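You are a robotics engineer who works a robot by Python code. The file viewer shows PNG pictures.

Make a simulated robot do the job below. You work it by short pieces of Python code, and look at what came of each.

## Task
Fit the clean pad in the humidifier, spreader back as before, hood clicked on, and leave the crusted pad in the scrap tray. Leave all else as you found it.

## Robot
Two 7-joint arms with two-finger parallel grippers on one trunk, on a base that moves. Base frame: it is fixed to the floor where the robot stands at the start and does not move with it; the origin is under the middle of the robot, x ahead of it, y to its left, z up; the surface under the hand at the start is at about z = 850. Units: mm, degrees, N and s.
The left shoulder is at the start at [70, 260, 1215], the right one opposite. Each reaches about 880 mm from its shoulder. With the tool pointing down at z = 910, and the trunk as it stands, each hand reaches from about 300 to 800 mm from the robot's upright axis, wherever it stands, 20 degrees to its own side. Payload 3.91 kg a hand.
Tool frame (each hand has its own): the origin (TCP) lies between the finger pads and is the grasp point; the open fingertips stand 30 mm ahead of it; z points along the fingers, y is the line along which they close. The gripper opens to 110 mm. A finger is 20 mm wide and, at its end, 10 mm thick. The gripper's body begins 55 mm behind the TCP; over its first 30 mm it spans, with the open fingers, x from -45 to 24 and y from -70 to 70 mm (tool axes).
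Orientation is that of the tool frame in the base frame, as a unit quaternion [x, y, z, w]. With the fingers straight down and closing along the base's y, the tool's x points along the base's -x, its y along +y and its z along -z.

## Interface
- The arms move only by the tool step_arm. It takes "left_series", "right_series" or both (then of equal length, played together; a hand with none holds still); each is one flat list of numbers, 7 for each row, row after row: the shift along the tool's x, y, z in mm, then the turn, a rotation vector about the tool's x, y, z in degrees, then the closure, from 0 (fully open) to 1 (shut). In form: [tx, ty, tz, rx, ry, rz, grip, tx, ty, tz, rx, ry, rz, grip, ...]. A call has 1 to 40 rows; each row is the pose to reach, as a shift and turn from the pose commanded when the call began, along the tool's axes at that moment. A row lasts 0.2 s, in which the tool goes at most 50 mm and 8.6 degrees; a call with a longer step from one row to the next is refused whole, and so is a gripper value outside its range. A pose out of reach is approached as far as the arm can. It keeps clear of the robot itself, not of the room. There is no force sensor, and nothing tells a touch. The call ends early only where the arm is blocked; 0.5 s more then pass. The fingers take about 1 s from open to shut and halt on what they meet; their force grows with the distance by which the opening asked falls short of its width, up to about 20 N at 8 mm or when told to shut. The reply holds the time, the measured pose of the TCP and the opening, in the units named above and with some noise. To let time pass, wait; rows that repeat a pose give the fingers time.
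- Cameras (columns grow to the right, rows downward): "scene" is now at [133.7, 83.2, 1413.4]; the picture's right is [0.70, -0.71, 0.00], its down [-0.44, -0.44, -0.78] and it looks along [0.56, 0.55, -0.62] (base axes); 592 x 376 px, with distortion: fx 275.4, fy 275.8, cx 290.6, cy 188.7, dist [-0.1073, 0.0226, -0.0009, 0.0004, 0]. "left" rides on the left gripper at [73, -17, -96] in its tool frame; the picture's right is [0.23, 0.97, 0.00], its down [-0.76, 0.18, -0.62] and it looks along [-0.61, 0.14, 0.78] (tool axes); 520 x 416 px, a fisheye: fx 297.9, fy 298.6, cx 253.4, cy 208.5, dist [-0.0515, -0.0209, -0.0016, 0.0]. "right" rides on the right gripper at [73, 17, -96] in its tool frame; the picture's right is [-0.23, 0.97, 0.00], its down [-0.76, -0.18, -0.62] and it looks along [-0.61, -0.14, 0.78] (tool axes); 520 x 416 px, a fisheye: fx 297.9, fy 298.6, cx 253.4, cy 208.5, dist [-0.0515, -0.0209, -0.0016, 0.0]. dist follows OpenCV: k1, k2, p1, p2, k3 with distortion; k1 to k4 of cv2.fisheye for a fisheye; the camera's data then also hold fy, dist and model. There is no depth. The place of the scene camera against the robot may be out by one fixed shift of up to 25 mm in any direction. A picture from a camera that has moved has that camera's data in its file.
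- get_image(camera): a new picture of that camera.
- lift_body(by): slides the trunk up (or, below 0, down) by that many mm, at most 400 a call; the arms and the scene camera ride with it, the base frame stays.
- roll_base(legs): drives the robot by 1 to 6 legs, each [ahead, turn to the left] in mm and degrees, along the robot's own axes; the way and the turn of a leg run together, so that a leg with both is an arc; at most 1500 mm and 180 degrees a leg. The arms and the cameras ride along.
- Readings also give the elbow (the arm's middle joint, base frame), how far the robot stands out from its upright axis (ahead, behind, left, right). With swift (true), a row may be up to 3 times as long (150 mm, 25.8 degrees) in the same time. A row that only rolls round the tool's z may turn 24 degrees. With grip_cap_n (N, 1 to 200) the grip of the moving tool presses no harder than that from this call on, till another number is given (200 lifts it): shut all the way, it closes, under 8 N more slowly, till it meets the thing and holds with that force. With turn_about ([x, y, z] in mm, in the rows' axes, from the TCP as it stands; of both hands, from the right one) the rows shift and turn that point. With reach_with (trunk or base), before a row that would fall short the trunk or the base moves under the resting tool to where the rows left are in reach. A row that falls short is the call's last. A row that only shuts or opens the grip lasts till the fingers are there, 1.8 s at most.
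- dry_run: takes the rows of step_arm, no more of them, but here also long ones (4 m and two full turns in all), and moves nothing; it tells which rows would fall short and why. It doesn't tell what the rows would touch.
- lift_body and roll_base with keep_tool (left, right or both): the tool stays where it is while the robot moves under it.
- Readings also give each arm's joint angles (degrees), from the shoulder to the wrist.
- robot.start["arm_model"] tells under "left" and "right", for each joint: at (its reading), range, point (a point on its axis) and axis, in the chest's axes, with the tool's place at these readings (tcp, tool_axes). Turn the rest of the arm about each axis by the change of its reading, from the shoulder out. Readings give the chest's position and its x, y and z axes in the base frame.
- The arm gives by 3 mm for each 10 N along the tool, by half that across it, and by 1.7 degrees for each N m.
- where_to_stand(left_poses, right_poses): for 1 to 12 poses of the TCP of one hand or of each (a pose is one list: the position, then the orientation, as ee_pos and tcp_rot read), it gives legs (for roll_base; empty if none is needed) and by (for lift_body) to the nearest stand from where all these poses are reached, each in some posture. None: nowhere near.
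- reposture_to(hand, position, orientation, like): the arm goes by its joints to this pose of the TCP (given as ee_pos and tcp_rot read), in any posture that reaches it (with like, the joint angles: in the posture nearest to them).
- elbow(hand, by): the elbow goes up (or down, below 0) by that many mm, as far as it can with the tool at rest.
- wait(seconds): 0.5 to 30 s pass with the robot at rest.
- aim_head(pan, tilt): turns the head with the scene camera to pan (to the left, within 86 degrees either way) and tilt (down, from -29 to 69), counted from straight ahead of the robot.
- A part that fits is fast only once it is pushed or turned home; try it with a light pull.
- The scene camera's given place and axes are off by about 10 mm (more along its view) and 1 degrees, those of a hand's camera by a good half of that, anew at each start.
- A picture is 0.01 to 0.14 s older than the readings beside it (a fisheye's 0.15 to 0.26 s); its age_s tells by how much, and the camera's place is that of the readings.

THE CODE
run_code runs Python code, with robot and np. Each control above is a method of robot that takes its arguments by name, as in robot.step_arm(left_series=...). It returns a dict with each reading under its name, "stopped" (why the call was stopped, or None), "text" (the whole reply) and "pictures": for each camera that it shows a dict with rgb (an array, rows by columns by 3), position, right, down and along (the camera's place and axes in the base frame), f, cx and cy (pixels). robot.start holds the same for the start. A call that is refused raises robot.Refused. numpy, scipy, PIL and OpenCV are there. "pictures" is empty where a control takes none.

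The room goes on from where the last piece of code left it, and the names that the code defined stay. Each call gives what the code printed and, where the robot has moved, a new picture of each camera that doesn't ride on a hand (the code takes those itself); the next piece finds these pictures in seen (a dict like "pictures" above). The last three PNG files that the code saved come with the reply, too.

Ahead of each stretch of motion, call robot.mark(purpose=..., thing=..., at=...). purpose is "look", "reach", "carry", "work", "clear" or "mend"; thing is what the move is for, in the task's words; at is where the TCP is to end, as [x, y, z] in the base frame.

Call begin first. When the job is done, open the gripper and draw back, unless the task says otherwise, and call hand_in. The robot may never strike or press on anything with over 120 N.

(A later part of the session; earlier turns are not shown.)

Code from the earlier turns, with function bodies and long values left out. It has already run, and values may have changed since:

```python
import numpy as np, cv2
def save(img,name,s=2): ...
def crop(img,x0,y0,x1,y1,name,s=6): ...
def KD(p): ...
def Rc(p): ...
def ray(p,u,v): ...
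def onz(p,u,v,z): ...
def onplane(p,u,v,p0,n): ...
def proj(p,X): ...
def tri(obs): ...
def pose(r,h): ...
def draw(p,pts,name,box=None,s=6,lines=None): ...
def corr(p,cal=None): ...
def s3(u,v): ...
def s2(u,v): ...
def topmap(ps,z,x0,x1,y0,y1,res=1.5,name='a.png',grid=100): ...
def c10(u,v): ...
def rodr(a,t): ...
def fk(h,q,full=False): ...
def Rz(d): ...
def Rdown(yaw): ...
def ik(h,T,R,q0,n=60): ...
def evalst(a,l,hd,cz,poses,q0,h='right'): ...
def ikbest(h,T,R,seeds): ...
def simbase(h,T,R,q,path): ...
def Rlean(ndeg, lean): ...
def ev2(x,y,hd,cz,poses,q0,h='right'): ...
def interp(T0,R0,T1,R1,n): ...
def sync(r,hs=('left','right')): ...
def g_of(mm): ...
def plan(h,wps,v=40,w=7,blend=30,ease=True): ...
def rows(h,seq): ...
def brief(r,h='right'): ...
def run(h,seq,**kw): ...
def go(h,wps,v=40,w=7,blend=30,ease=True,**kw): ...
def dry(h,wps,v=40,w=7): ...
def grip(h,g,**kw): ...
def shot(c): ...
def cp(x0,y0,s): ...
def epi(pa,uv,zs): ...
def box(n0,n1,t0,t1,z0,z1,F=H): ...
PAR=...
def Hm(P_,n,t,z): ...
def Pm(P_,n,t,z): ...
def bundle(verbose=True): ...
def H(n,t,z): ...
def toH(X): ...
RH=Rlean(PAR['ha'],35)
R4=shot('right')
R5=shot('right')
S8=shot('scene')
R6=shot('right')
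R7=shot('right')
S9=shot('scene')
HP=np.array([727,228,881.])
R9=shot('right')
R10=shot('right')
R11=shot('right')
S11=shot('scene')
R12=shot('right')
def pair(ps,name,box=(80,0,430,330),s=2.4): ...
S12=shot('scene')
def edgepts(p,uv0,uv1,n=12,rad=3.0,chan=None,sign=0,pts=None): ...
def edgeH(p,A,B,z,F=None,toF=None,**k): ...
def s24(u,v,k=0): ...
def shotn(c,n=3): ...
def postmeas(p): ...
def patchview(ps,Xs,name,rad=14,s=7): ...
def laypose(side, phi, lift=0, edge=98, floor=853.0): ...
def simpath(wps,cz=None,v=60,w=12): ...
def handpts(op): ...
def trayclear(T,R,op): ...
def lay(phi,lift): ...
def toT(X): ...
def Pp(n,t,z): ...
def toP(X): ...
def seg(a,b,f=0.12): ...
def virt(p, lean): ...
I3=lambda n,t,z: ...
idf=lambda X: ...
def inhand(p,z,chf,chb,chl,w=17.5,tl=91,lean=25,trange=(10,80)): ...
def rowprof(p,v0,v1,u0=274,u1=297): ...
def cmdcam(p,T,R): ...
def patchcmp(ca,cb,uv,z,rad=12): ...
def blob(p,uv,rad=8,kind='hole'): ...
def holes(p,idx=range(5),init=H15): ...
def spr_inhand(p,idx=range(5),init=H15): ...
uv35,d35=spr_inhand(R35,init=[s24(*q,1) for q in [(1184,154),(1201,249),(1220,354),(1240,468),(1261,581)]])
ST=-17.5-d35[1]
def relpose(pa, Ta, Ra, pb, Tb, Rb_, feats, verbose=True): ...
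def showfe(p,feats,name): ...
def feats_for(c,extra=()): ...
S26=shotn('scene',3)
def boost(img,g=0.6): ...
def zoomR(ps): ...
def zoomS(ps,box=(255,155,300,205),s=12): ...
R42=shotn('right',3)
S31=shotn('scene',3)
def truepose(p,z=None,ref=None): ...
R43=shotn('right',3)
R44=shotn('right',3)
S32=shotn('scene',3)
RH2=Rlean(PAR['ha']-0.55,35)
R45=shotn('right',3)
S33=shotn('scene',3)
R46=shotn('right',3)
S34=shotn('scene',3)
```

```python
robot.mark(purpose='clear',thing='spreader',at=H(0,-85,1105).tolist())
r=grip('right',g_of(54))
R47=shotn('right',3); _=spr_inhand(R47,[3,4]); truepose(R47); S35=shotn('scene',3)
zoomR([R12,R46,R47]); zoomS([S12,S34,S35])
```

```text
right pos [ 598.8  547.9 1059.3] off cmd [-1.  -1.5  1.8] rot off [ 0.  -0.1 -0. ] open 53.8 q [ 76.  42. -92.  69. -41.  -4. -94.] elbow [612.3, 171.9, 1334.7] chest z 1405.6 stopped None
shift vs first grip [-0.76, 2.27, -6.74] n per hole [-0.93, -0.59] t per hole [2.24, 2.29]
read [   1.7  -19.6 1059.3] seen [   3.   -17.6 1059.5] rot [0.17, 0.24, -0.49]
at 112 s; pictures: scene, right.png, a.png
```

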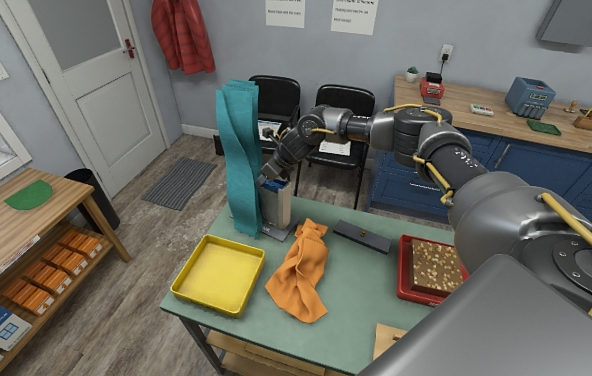

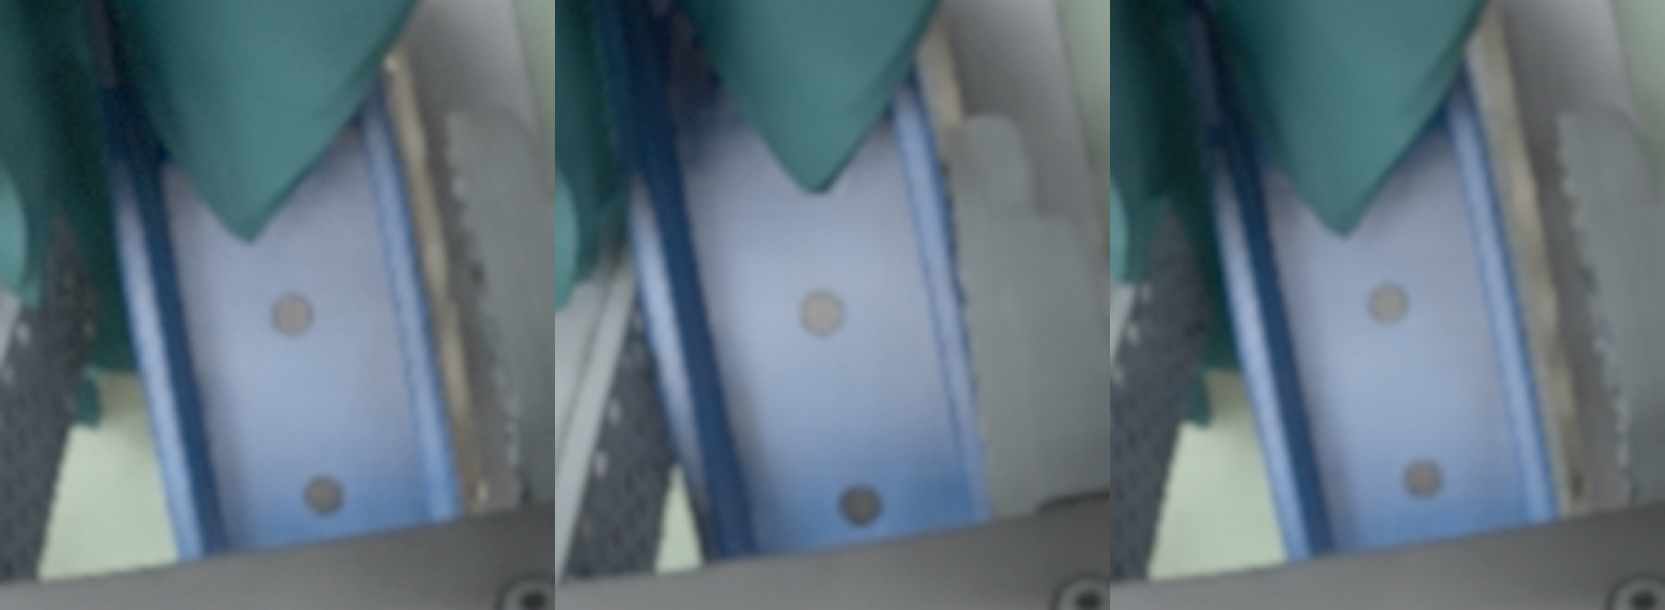

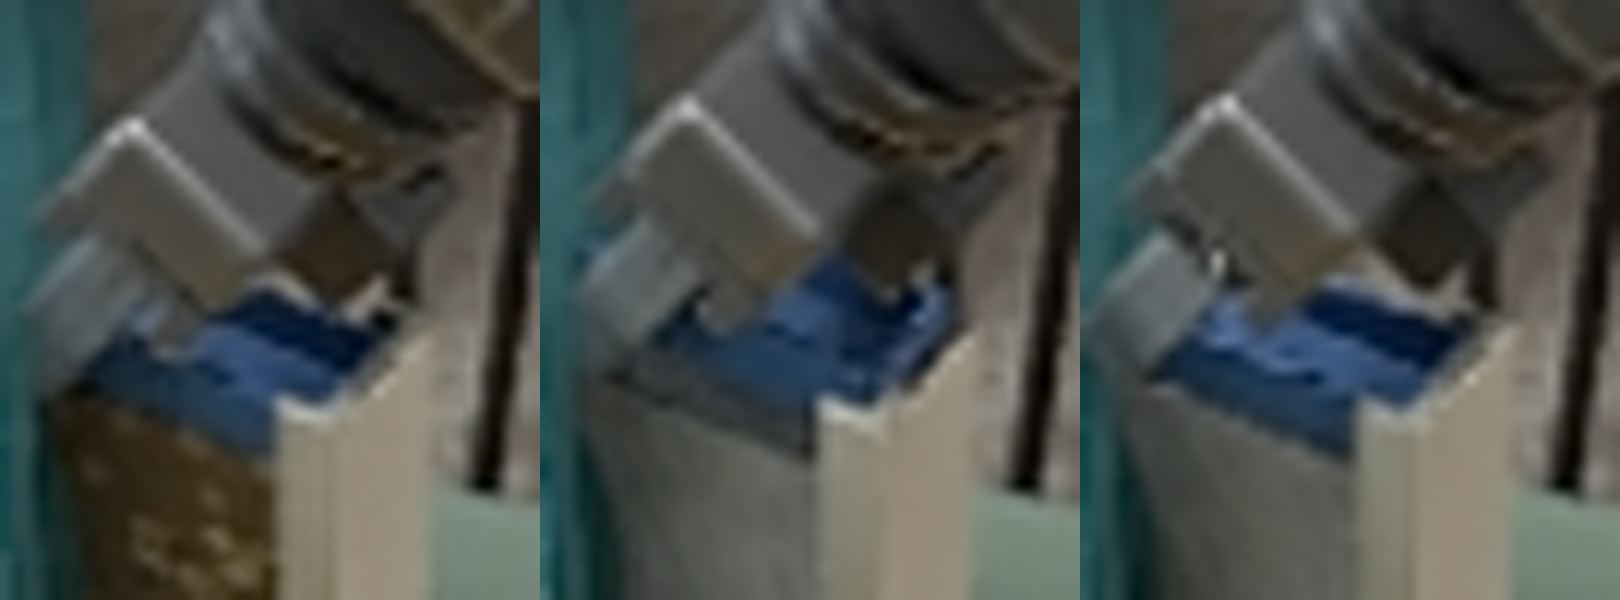

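```python
r=go('right',[(H(2,-28,1088),RH2),(H(0,-85,1105),RH,g_of(66))],v=30,blend=15,grip_cap_n=200)
R48=shotn('right',3); S36=shotn('scene',3); truepose(R48)
pair([R11,R48],'right.png',(170,20,330,230),5); zoomS([S11,S36],(245,150,305,240),12)
def sprmeas(p):
    print(' front',edgeH(p,(-18.5,-10),(-18.5,-72),1042,chan=[1,1,-2],rad=4,n=6)[:,0],' back',edgeH(p,(19,0),(19,-72),1042,chan=[0,0,1],rad=4,n=6)[:,0])
    c=corr(p); X=np.array([toH(onz(c,*blob(p,q),1027)) for q in [s3(724,300),s3(742,402),s3(762,509)]]); print(' holes',X[:,:2].round(1).tolist(),np.linalg.norm(np.diff(X,axis=0),axis=1).round(2).tolist())
    print(' post outer',edgeH(p,(-18,-94.7),(20,-94.7),1046,rad=6)[:,1].mean(),'back flange out',edgeH(p,(24.3,-81),(24.3,-91),1046,n=4,rad=3.5)[:,0].mean())
sprmeas(R11); sprmeas(R48)
```

```text
right pos [ 603.3  482.1 1106. ] off cmd [-1.3 -0.6  1. ] rot off [ 0.1 -0.   0. ] open 65.9 q [ 79.  54. -89.  88. -46.  -7. -90.] elbow [648.6, 103.5, 1359.1] chest z 1405.6 stopped None
read [  -1.4  -85.4 1106. ] seen [   1.1  -85.  1104.8] rot [0.22, 0.41, 0.15]
 front [-17.8 -18.2 -18.4 -18.4 -18.4 -18.4]  back [16.3 19.7 19.7 19.5 19.3 19.3]
 holes [[1.4, -16.2], [0.9, -42.1], [0.8, -68.1]] [25.87, 25.99]
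 post outer -94.73767728724988 back flange out 24.488702709221677
 front [-18.9 -19.  -18.9 -19.  -18.9 -18.8]  back [19.4 18.7 18.7 18.7 18.9 18.9]
 holes [[0.5, -15.9], [0.3, -41.6], [0.4, -67.5]] [25.66, 25.94]
 post outer -94.35976948758932 back flange out 23.280780765473757
at 114 s; pictures: scene, right.png, a.png
```

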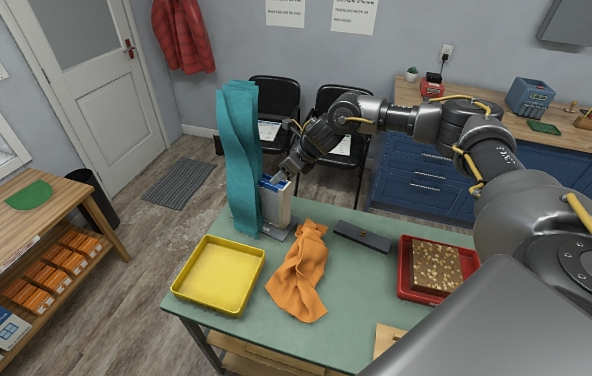

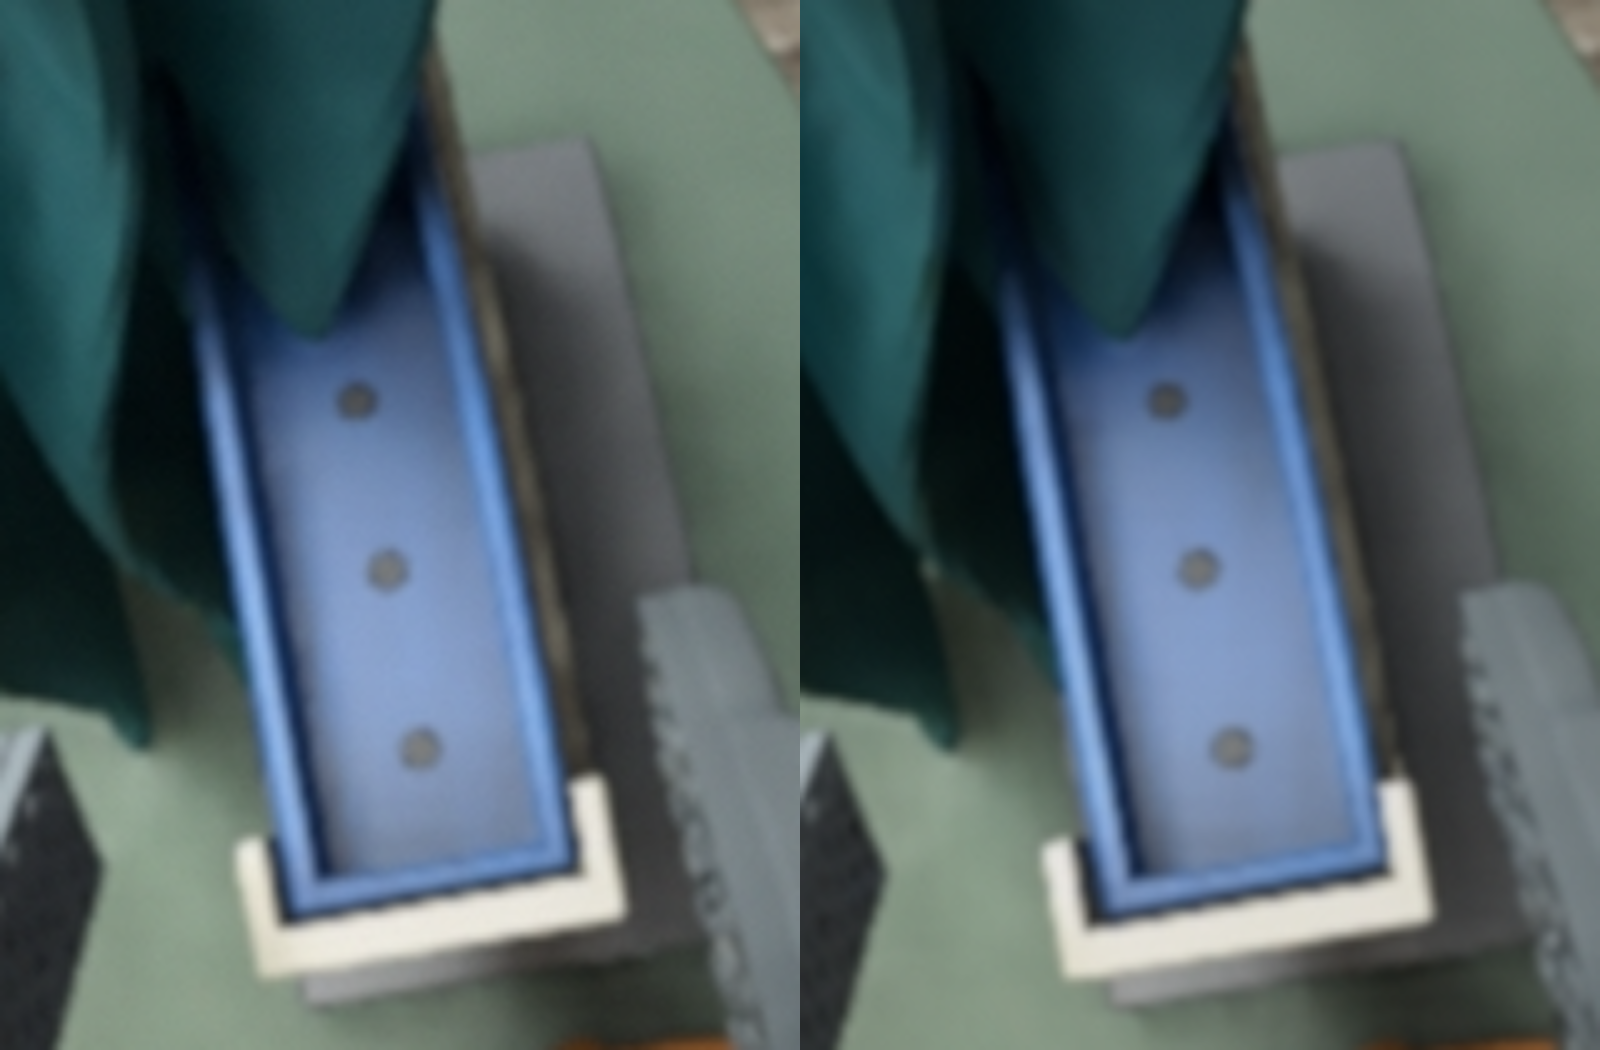

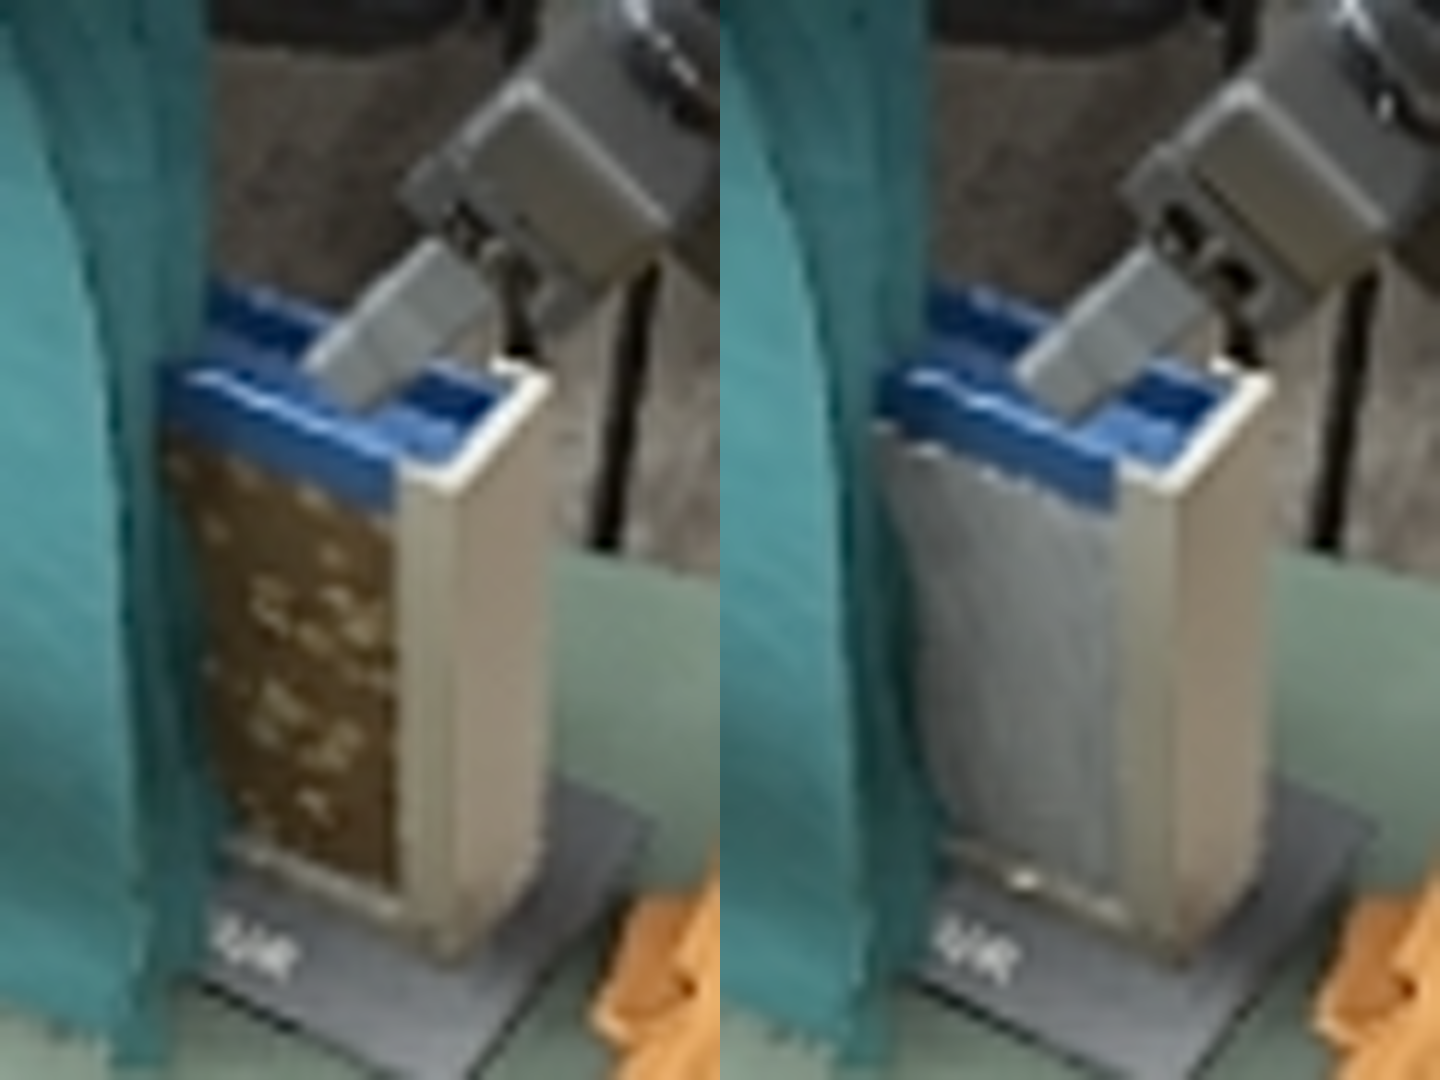

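```python
robot.mark(purpose='reach',thing='humidifier hood',at=(HP+[0,0,-1]).tolist())
r=go('right',[(H(30,-190,1095),RH,g_of(72)),(HP+[0,0,75],RH),(HP+[0,0,25],RH),(HP+[0,0,-1.5],RH,g_of(72))],v=38,blend=25)
R49=shotn('right',2); pair([R10,R49],'right.png')
```

```text
right pos [726.2 226.3 881.3] off cmd [-0.8 -1.7  1.8] rot off [-0.1 -0.  -0. ] open 72.3 q [  46.   69. -101.   71.   -3.   15. -110.] elbow [651.5, -40.9, 1290.2] chest z 1406.0 stopped None
at 117 s; pictures: scene, right.png
```

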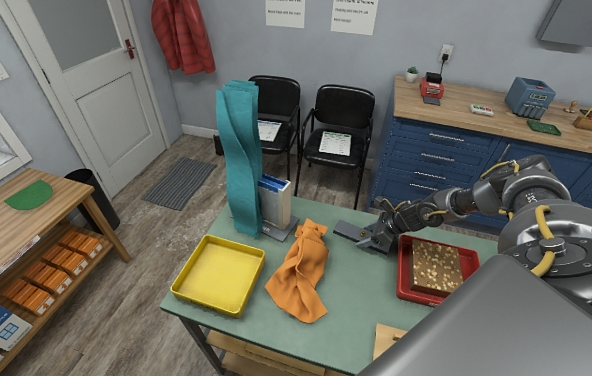

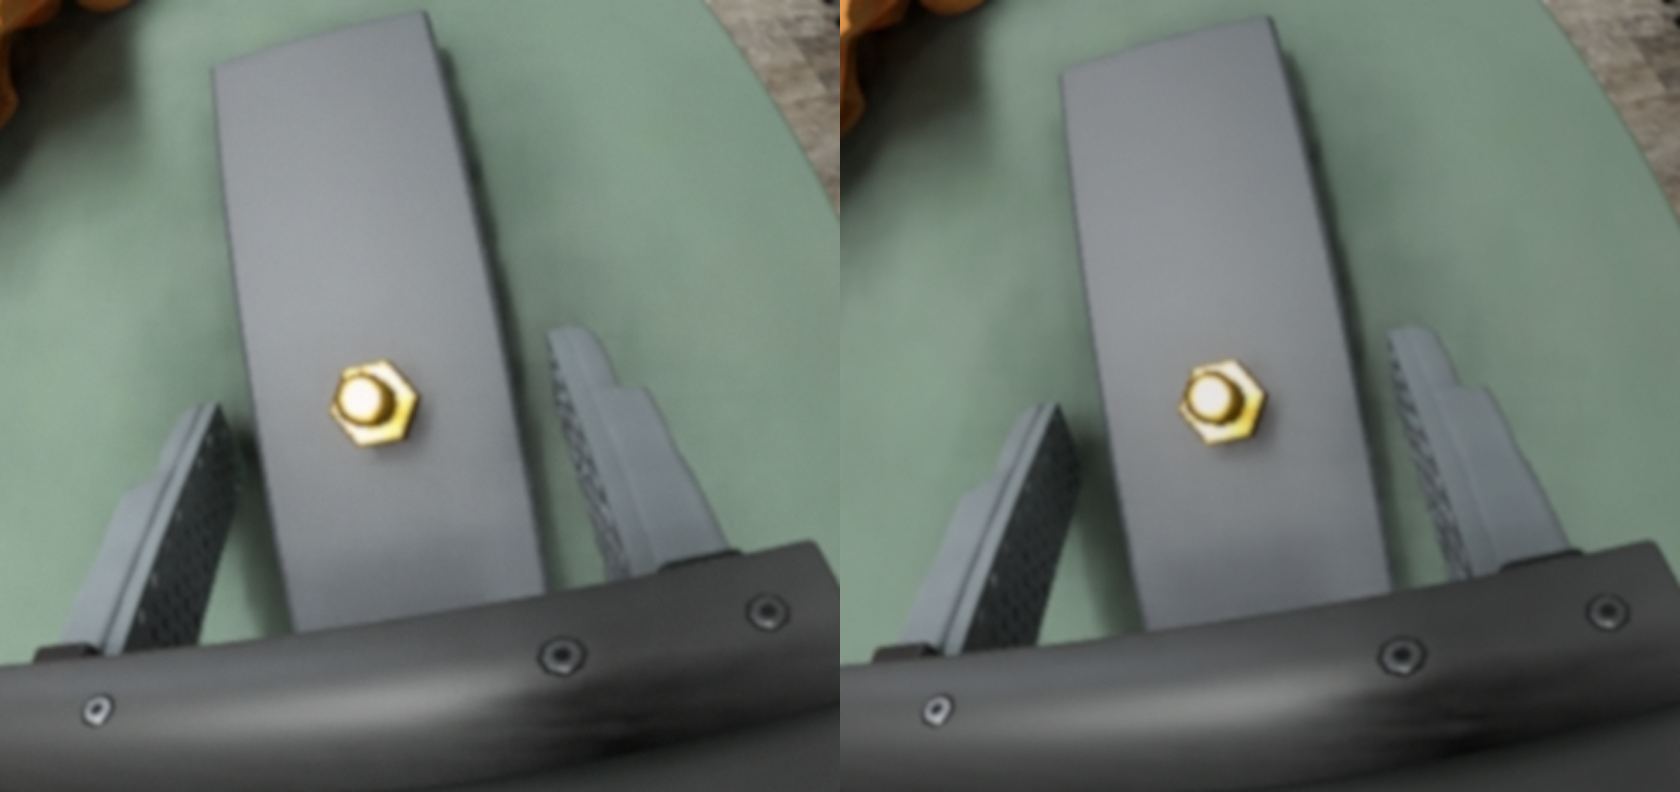

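```python
r=grip('right',1.0); assert 52<r['right_opening']<59
R50=shotn('right',3)
def knobuv(p,init=(236,167)):
    img=p['rgb'].astype(float); u,v=init; rad=26
    P_=img[v-rad:v+rad+1,u-rad:u+rad+1]; m=((P_[...,0]-P_[...,2])/(P_.sum(2)+30)>0.05).astype(np.uint8)
    m=cv2.resize(((P_[...,0]-P_[...,2])/(P_.sum(2)+30)).astype(np.float32),None,fx=6,fy=6,interpolation=cv2.INTER_CUBIC)>0.07
    pts=np.argwhere(m)[:,::-1].astype(np.float32); hull=cv2.convexHull(pts); M=cv2.moments(hull)
    return np.array([u-rad+(M['m10']/M['m00']+.5)/6-.5,v-rad+(M['m01']/M['m00']+.5)/6-.5]),np.sqrt(M['m00'])/6
def hood_inhand(p,z=-17,verbose=True):
    v=virt(p,35); k=dict(F=I3,toF=idf,rad=5)
    f=edgeH(v,(-27.5,-28),(-27.5,-12),z,n=4,chan=[0,1,0],**k); b=edgeH(v,(27,-25),(27,40),z,n=8,chan=None,**k)
    uv,s=knobuv(p); kn=onz(corr(v),*uv,z+4)
    print('knob',kn.round(2).tolist(),'size',round(s,2),'front',f[:,0],'back',b[:,0]); return kn,s
for nm,p in dict(R5=R5,R6=R6,R7=R7,R9=R9,R50=R50).items(): print(nm,end=' '); hood_inhand(p)
for nm,p in dict(R4=R4,R5=R5,R6=R6,R7=R7).items(): print(nm,end=' '); truepose(p)
def hoodfar(p,z=-17):
    v=virt(p,35); k=dict(F=I3,toF=idf,rad=5)
    f=edgeH(v,(-27.5,35),(-27.5,105),z,n=6,chan=[-.5,1,-.5],**k); b=edgeH(v,(27,40),(27,105),z,n=6,chan=[0,0,1],**k); l=edgeH(v,(-20,113),(20,113),z,n=5,chan=[-.5,1,-.5],**k); print(f[:,0],b[:,0],l[:,1])
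hoodfar(R9); hoodfar(R50)
```

```text
right pos [726.  226.4 881.3] off cmd [-1.  -1.6  1.8] rot off [-0.1 -0.  -0. ] open 55.7 q [  46.   69. -101.   71.   -3.   15. -110.] elbow [651.5, -40.9, 1290.2] chest z 1405.9 stopped None
R5 knob [0.44, 16.55, -13.0] size 32.84 front [-26.8 -26.9 -26.8 -26.8] back [26.8 27.  27.  27.  27.1 27.1 28.4 28.6]
R6 knob [-1.2, 16.19, -13.0] size 32.92 front [-28.2 -28.1 -28.1 -28.1] back [25.6 25.5 25.5 25.5 25.5 25.5 26.8 26.9]
R7 knob [-1.23, 16.26, -13.0] size 33.13 front [-28.2 -28.1 -28.  -28.2] back [25.5 25.5 25.5 25.5 25.5 25.6 26.8 28.1]
R9 knob [-1.07, 15.86, -13.0] size 32.32 front [-28.3 -28.2 -28.2 -28.3] back [25.6 27.8 25.5 25.4 25.5 27.6 25.8 25.8]
R50 knob [-1.09, 16.25, -13.0] size 32.04 front [-28.1 -28.1 -28.1 -28.2] back [25.8 27.8 25.5 25.4 25.5 27.6 25.7 25.6]
R4 read [  -1.6  -43.1 1099.6] seen [   0.8  -42.7 1100.4] rot [0.16, 0.28, 0.37]
R5 read [   0.4  -18.4 1071. ] seen [   1.   -17.4 1070.2] rot [0.15, 0.36, -0.1]
R6 read [   1.1  -17.8 1070.2] seen [   2.5  -17.2 1070.6] rot [0.16, 0.29, -0.23]
R7 read [   0.7  -17.8 1080.7] seen [   1.8  -17.4 1079. ] rot [-0.16, 0.16, -0.21]
[-27.9 -28.1 -28.3 -28.2 -28.1 -27.9] [25.9 25.9 26.3 26.2 26.4 25.8] [110.8 111.3 110.9 111.2 111. ]
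[-28.3 -28.2 -28.1 -28.3 -28.2 -28.1] [25.7 25.7 25.9 25.8 25.9 25.4] [111.2 110.9 111.  111.1 111.1]
at 118 s; pictures: scene
```

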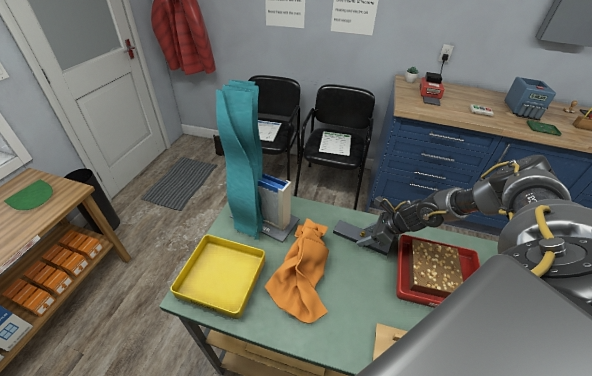

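```python
RH3=Rlean(PAR['ha']-0.35,35)
robot.mark(purpose='carry',thing='humidifier hood',at=H(2.2,-17.6,1071).tolist())
wp=[(HP+[0,0,70],RH),(H(45,-240,1114),RH3),(H(2.2,-60,1114),RH3),(H(2.2,-17.6,1112),RH3),(H(2.2,-17.6,1089),RH3)]
seq=plan('right',wp,v=36,blend=14); print([toH(T).round(0).tolist() for T,R,g in seq])
r=run('right',seq)
R51=shotn('right',3); S37=shotn('scene',4); truepose(R51); hood_inhand(R51)
pair([R7,R51],'right.png'); zoomS([S8,S9,S37],(250,150,305,215),10)
```

```text
[[92.0, -352.0, 898.0], [92.0, -352.0, 932.0], [89.0, -344.0, 962.0], [81.0, -326.0, 989.0], [73.0, -307.0, 1016.0], [66.0, -289.0, 1043.0], [58.0, -270.0, 1070.0], [50.0, -252.0, 1097.0], [42.0, -228.0, 1114.0], [34.0, -196.0, 1114.0], [27.0, -163.0, 1114.0], [19.0, -130.0, 1114.0], [11.0, -98.0, 1114.0], [4.0, -65.0, 1114.0], [2.0, -32.0, 1113.0], [2.0, -18.0, 1101.0], [2.0, -18.0, 1089.0]]
right pos [ 597.7  547.5 1089.4] off cmd [-1.4 -2.4  0.4] rot off [ 0.2 -0.3 -0.2] open 55.5 q [ 79.  43. -90.  72. -45.  -5. -93.] elbow [614.5, 165.1, 1349.4] chest z 1406.3 stopped None
read [   0.5  -19.8 1089.4] seen [   2.6  -16.  1090.3] rot [0.1, 0.05, -0.38]
knob [-2.08, 17.3, -13.0] size 34.77 front [-28.  -27.9 -27.9 -28. ] back [25.6 25.6 25.5 25.5 25.5 25.5 26.7 27.8]
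at 122 s; pictures: scene, right.png, a.png
```

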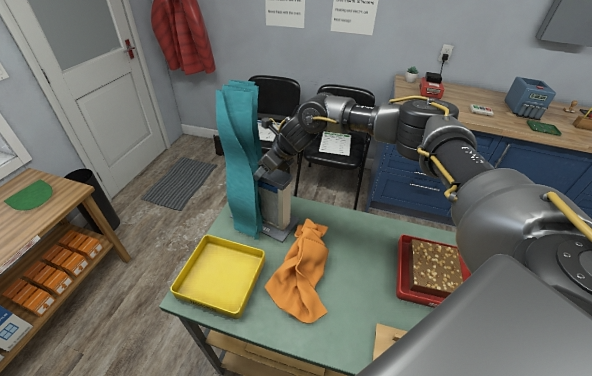

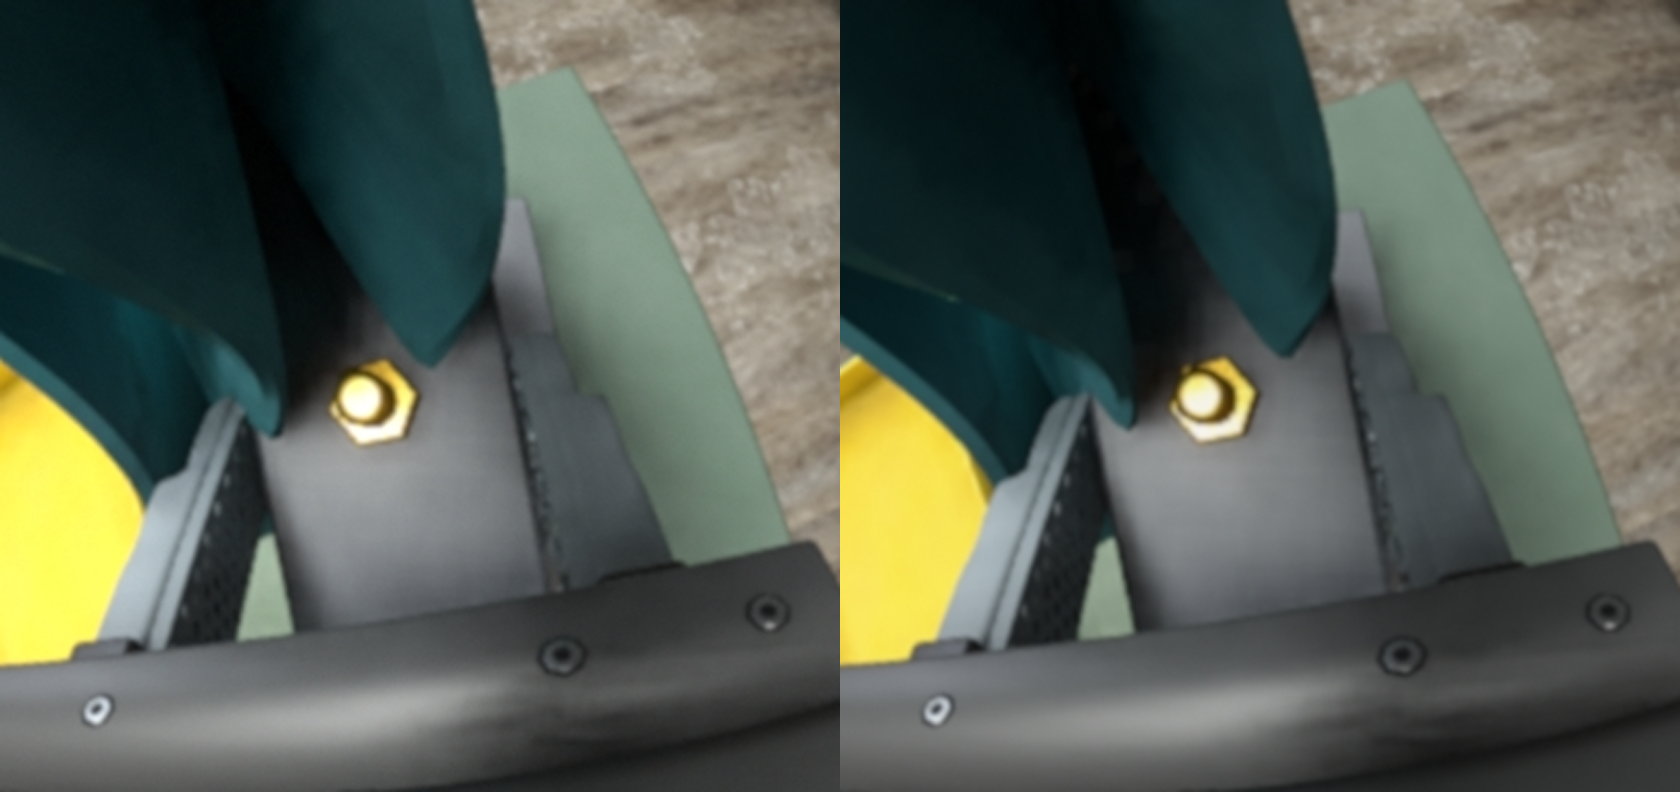

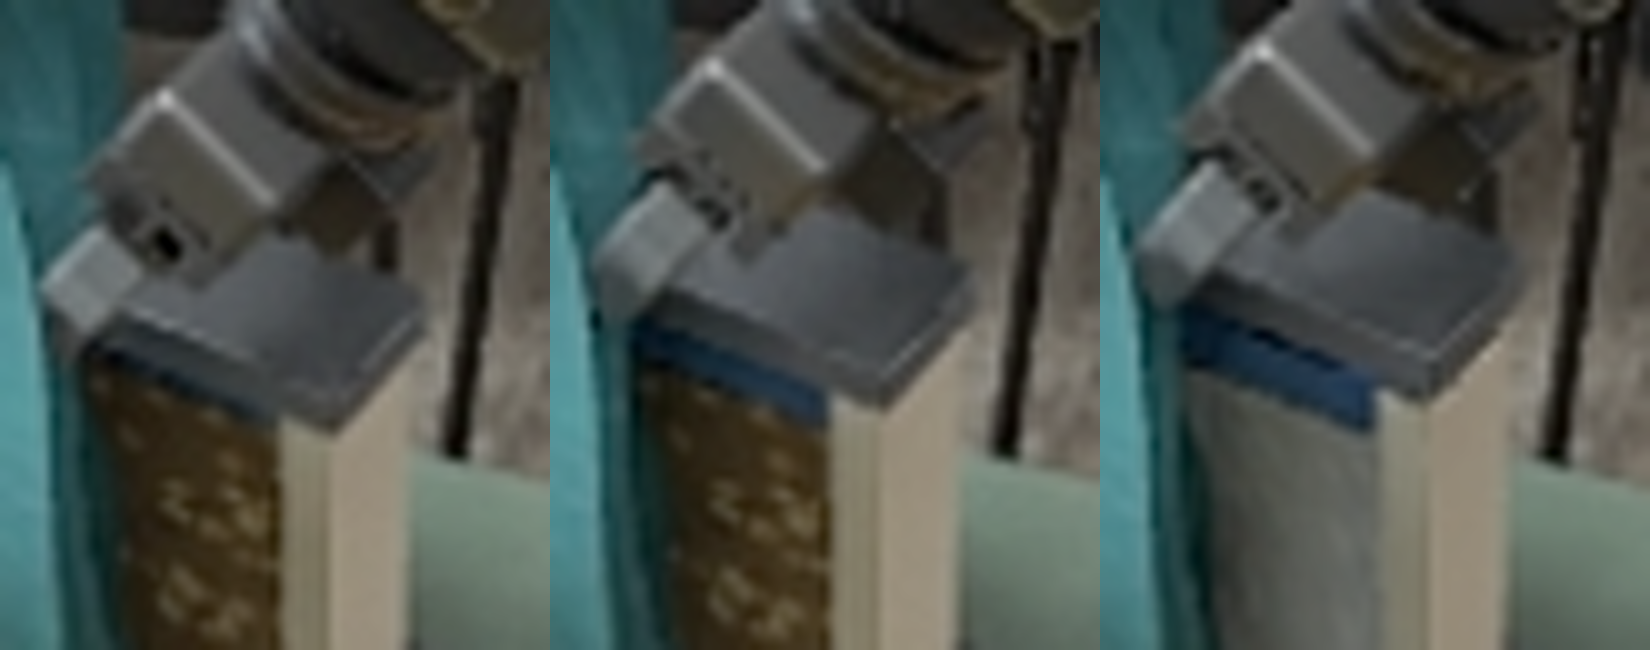

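```python
robot.mark(purpose='work',thing='humidifier hood',at=H(2.4,-18.3,1068).tolist())
r=go('right',[(H(2.4,-18.3,1087),RH3),(H(2.4,-18.3,1077),RH3)],v=3,blend=0.3)
R52=shotn('right',3); S38=shotn('scene',4); truepose(R52); hood_inhand(R52)
pair([R7,R52],'right.png'); zoomS([S8,S9,S38],(250,150,305,215),10)
```

```text
right pos [ 596.9  550.2 1079.1] off cmd [-2.5  1.   2.1] rot off [ 0.2 -0.3 -0.3] open 55.5 q [ 78.  43. -90.  71. -44.  -5. -94.] elbow [613.4, 166.5, 1346.3] chest z 1406.3 stopped None
read [   0.1  -17.  1079.1] seen [   2.6  -17.7 1078.3] rot [0.26, 0.02, -0.37]
knob [-1.25, 16.79, -13.0] size 33.24 front [-28.1 -27.9 -27.9 -27.9] back [25.5 25.6 25.5 25.5 25.5 25.5 26.7 26.8]
at 123 s; pictures: scene, right.png, a.png
```

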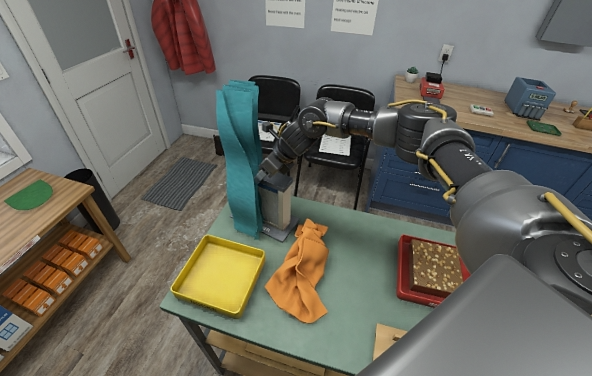

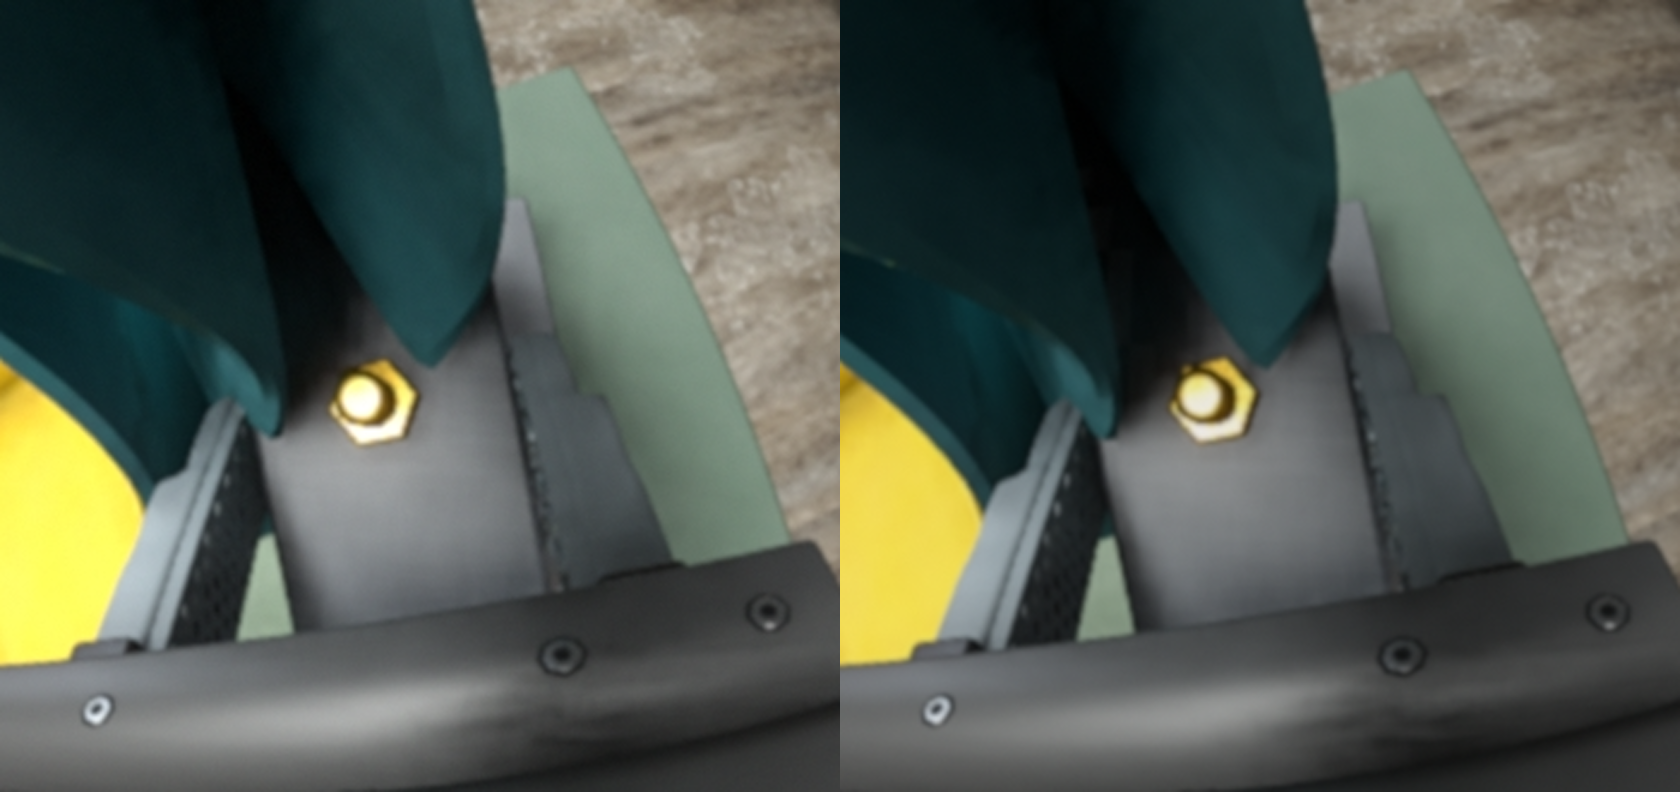

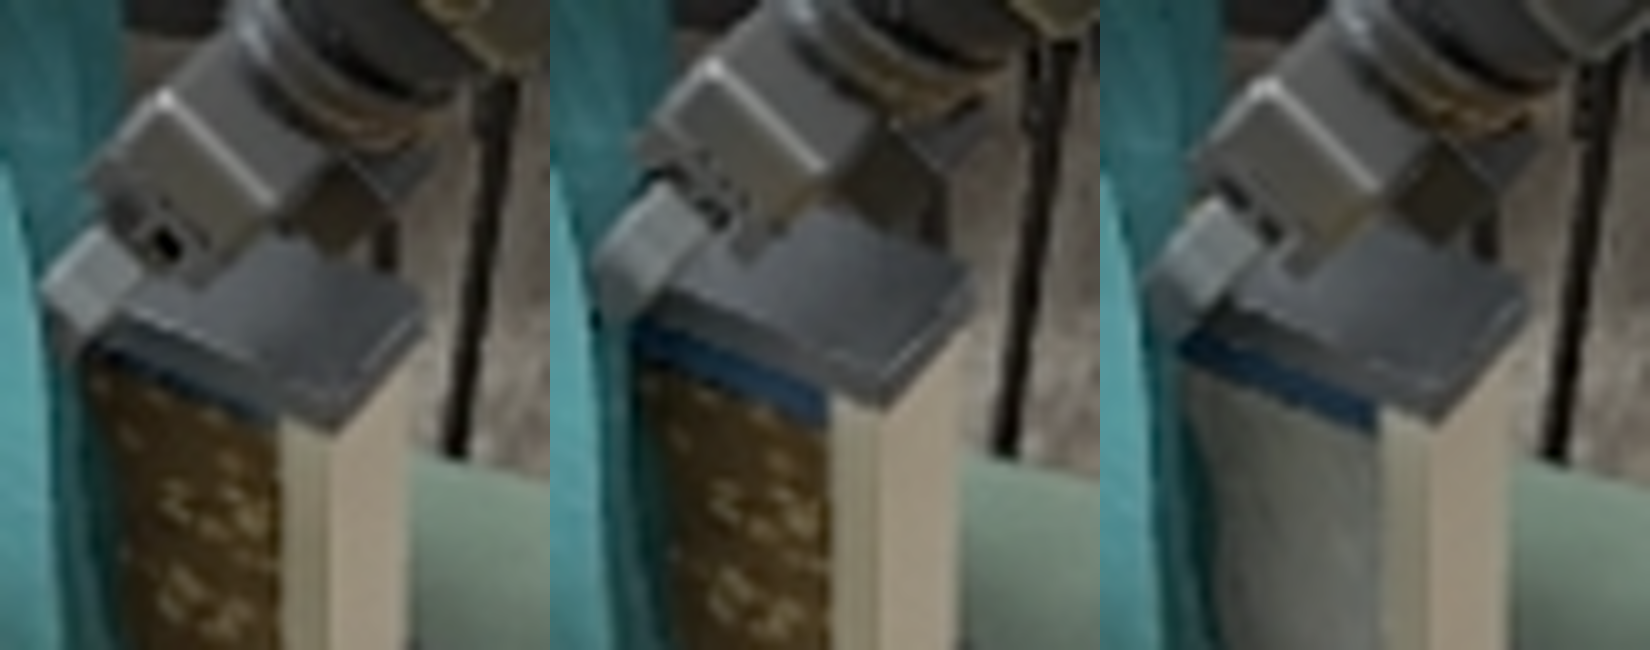

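```python
r=go('right',[(H(2.4,-18.2,1068),RH3)],v=3)
R53=shotn('right',3); S39=shotn('scene',4); truepose(R53); hood_inhand(R53)
pair([R6,R53],'right.png'); zoomS([S8,S38,S39],(250,150,305,215),10)
```

```text
right pos [ 596.4  548.4 1071.8] off cmd [-3.  -0.9  3.8] rot off [ 0.4 -0.3 -0.2] open 55.5 q [ 77.  43. -90.  70. -43.  -5. -94.] elbow [616.1, 165.9, 1339.7] chest z 1406.7 stopped None
read [  -0.7  -18.8 1071.8] seen [   1.9  -17.8 1071.5] rot [0.35, 0.11, -0.38]
knob [-1.19, 16.68, -13.0] size 32.9 front [-28.  -27.9 -27.9 -27.9] back [25.6 25.6 25.5 25.5 25.5 25.4 26.7 26.7]
at 124 s; pictures: scene, right.png, a.png
```

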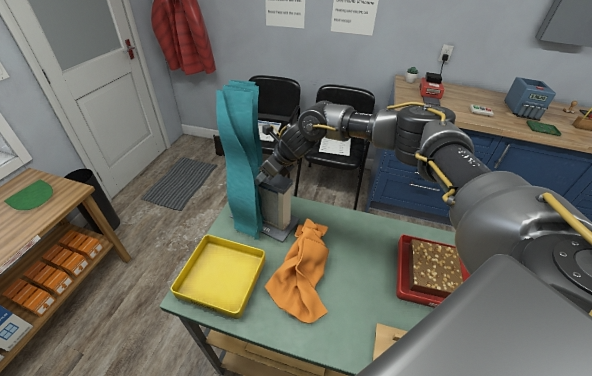

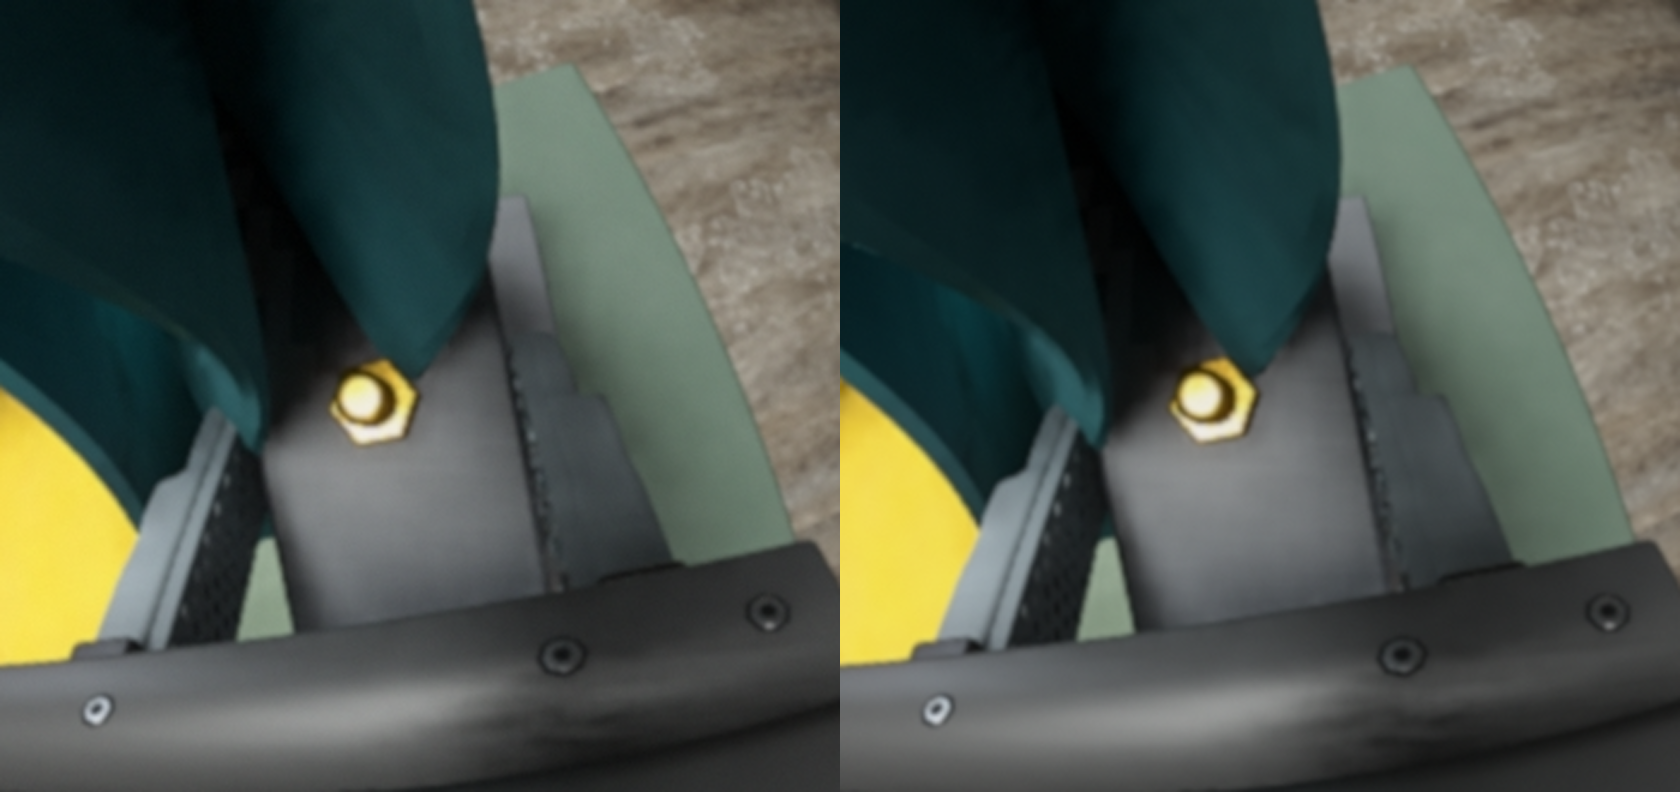

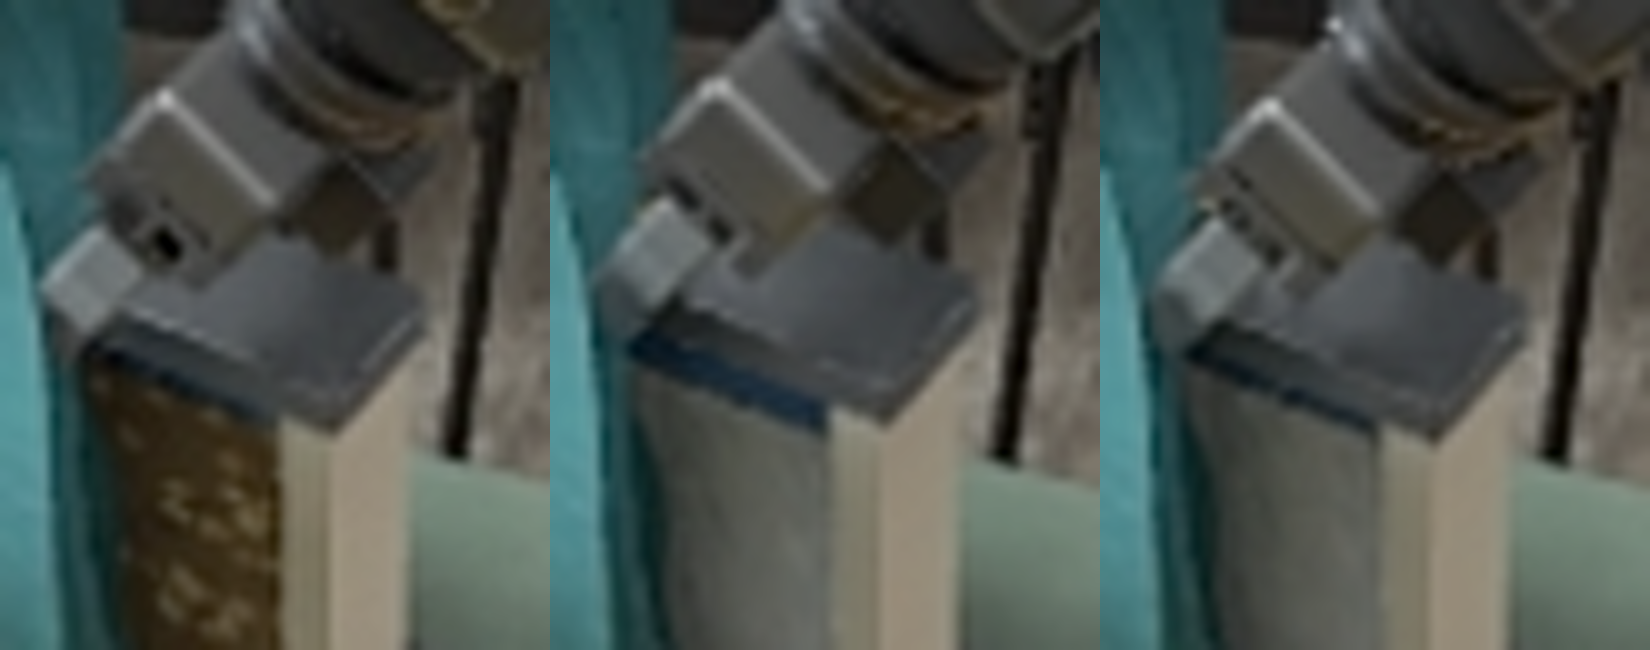

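```python
robot.mark(purpose='work',thing='humidifier hood',at=H(2.2,-18.2,1063).tolist())
r=go('right',[(H(2.2,-18.2,1062.5),RH3)],v=3)
R54=shotn('right',3); truepose(R54); hood_inhand(R54); S40=shotn('scene',3)
robot.mark(purpose='work',thing='humidifier hood',at=H(2.0,-18.2,1077).tolist())
r=go('right',[(H(2.0,-18.2,1069.5),RH3)],v=4,grip_cap_n=2)
R55=shotn('right',3); truepose(R55); hood_inhand(R55); S41=shotn('scene',3)
r=go('right',[(H(2.0,-18.2,1077),RH3)],v=2.5)
R56=shotn('right',3); truepose(R56); hood_inhand(R56); S42=shotn('scene',3)
pair([R54,R55,R56],'right.png',(100,0,400,280),1.9); zoomS([S40,S41,S42],(250,150,305,215),10)
```

```text
right pos [ 597.6  548.  1070.9] off cmd [-1.6 -1.3  8.4] rot off [ 0.5 -0.1 -0.2] open 55.5 q [ 77.  42. -90.  70. -43.  -4. -95.] elbow [615.7, 168.3, 1336.2] chest z 1407.3 stopped None
read [   0.5  -19.3 1070.9] seen [   2.3  -17.1 1070.3] rot [0.49, 0.19, -0.41]
knob [-1.19, 16.69, -13.0] size 32.78 front [-28. -28. -28. -28.] back [25.6 25.6 25.5 25.5 25.5 25.5 26.7 26.7]
right pos [ 598.   548.6 1071.1] off cmd [-1.  -0.7  1.6] rot off [-0.1  0.  -0.2] open 55.9 q [ 77.  42. -90.  70. -44.  -4. -94.] elbow [613.0, 167.2, 1338.0] chest z 1407.4 stopped None
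read [   1.   -18.8 1071.1] seen [   2.2  -17.8 1068.8] rot [-0.16, 0.35, -0.49]
knob [-1.62, 17.28, -13.0] size 33.41 front [-28.5 -28.5 -28.6 -28.6] back [25.8 25.6 25.5 25.6 25.6 25.4 26.8 26.7]
right pos [ 598.8  548.8 1077.9] off cmd [-0.2 -0.5  0.9] rot off [-0.1 -0.  -0.2] open 55.9 q [ 78.  43. -90.  71. -44.  -4. -94.] elbow [613.5, 167.3, 1343.8] chest z 1407.4 stopped None
read [   1.8  -18.7 1077.9] seen [   2.4  -16.9 1077.4] rot [0.1, 0.29, -0.5]
knob [-0.16, 15.52, -13.0] size 31.56 front [-25.5 -25.4 -25.5 -25.5] back [25.6 25.4 25.3 25.3 25.3 25.3 26.5 26.9]
at 128 s; pictures: scene, right.png, a.png
```

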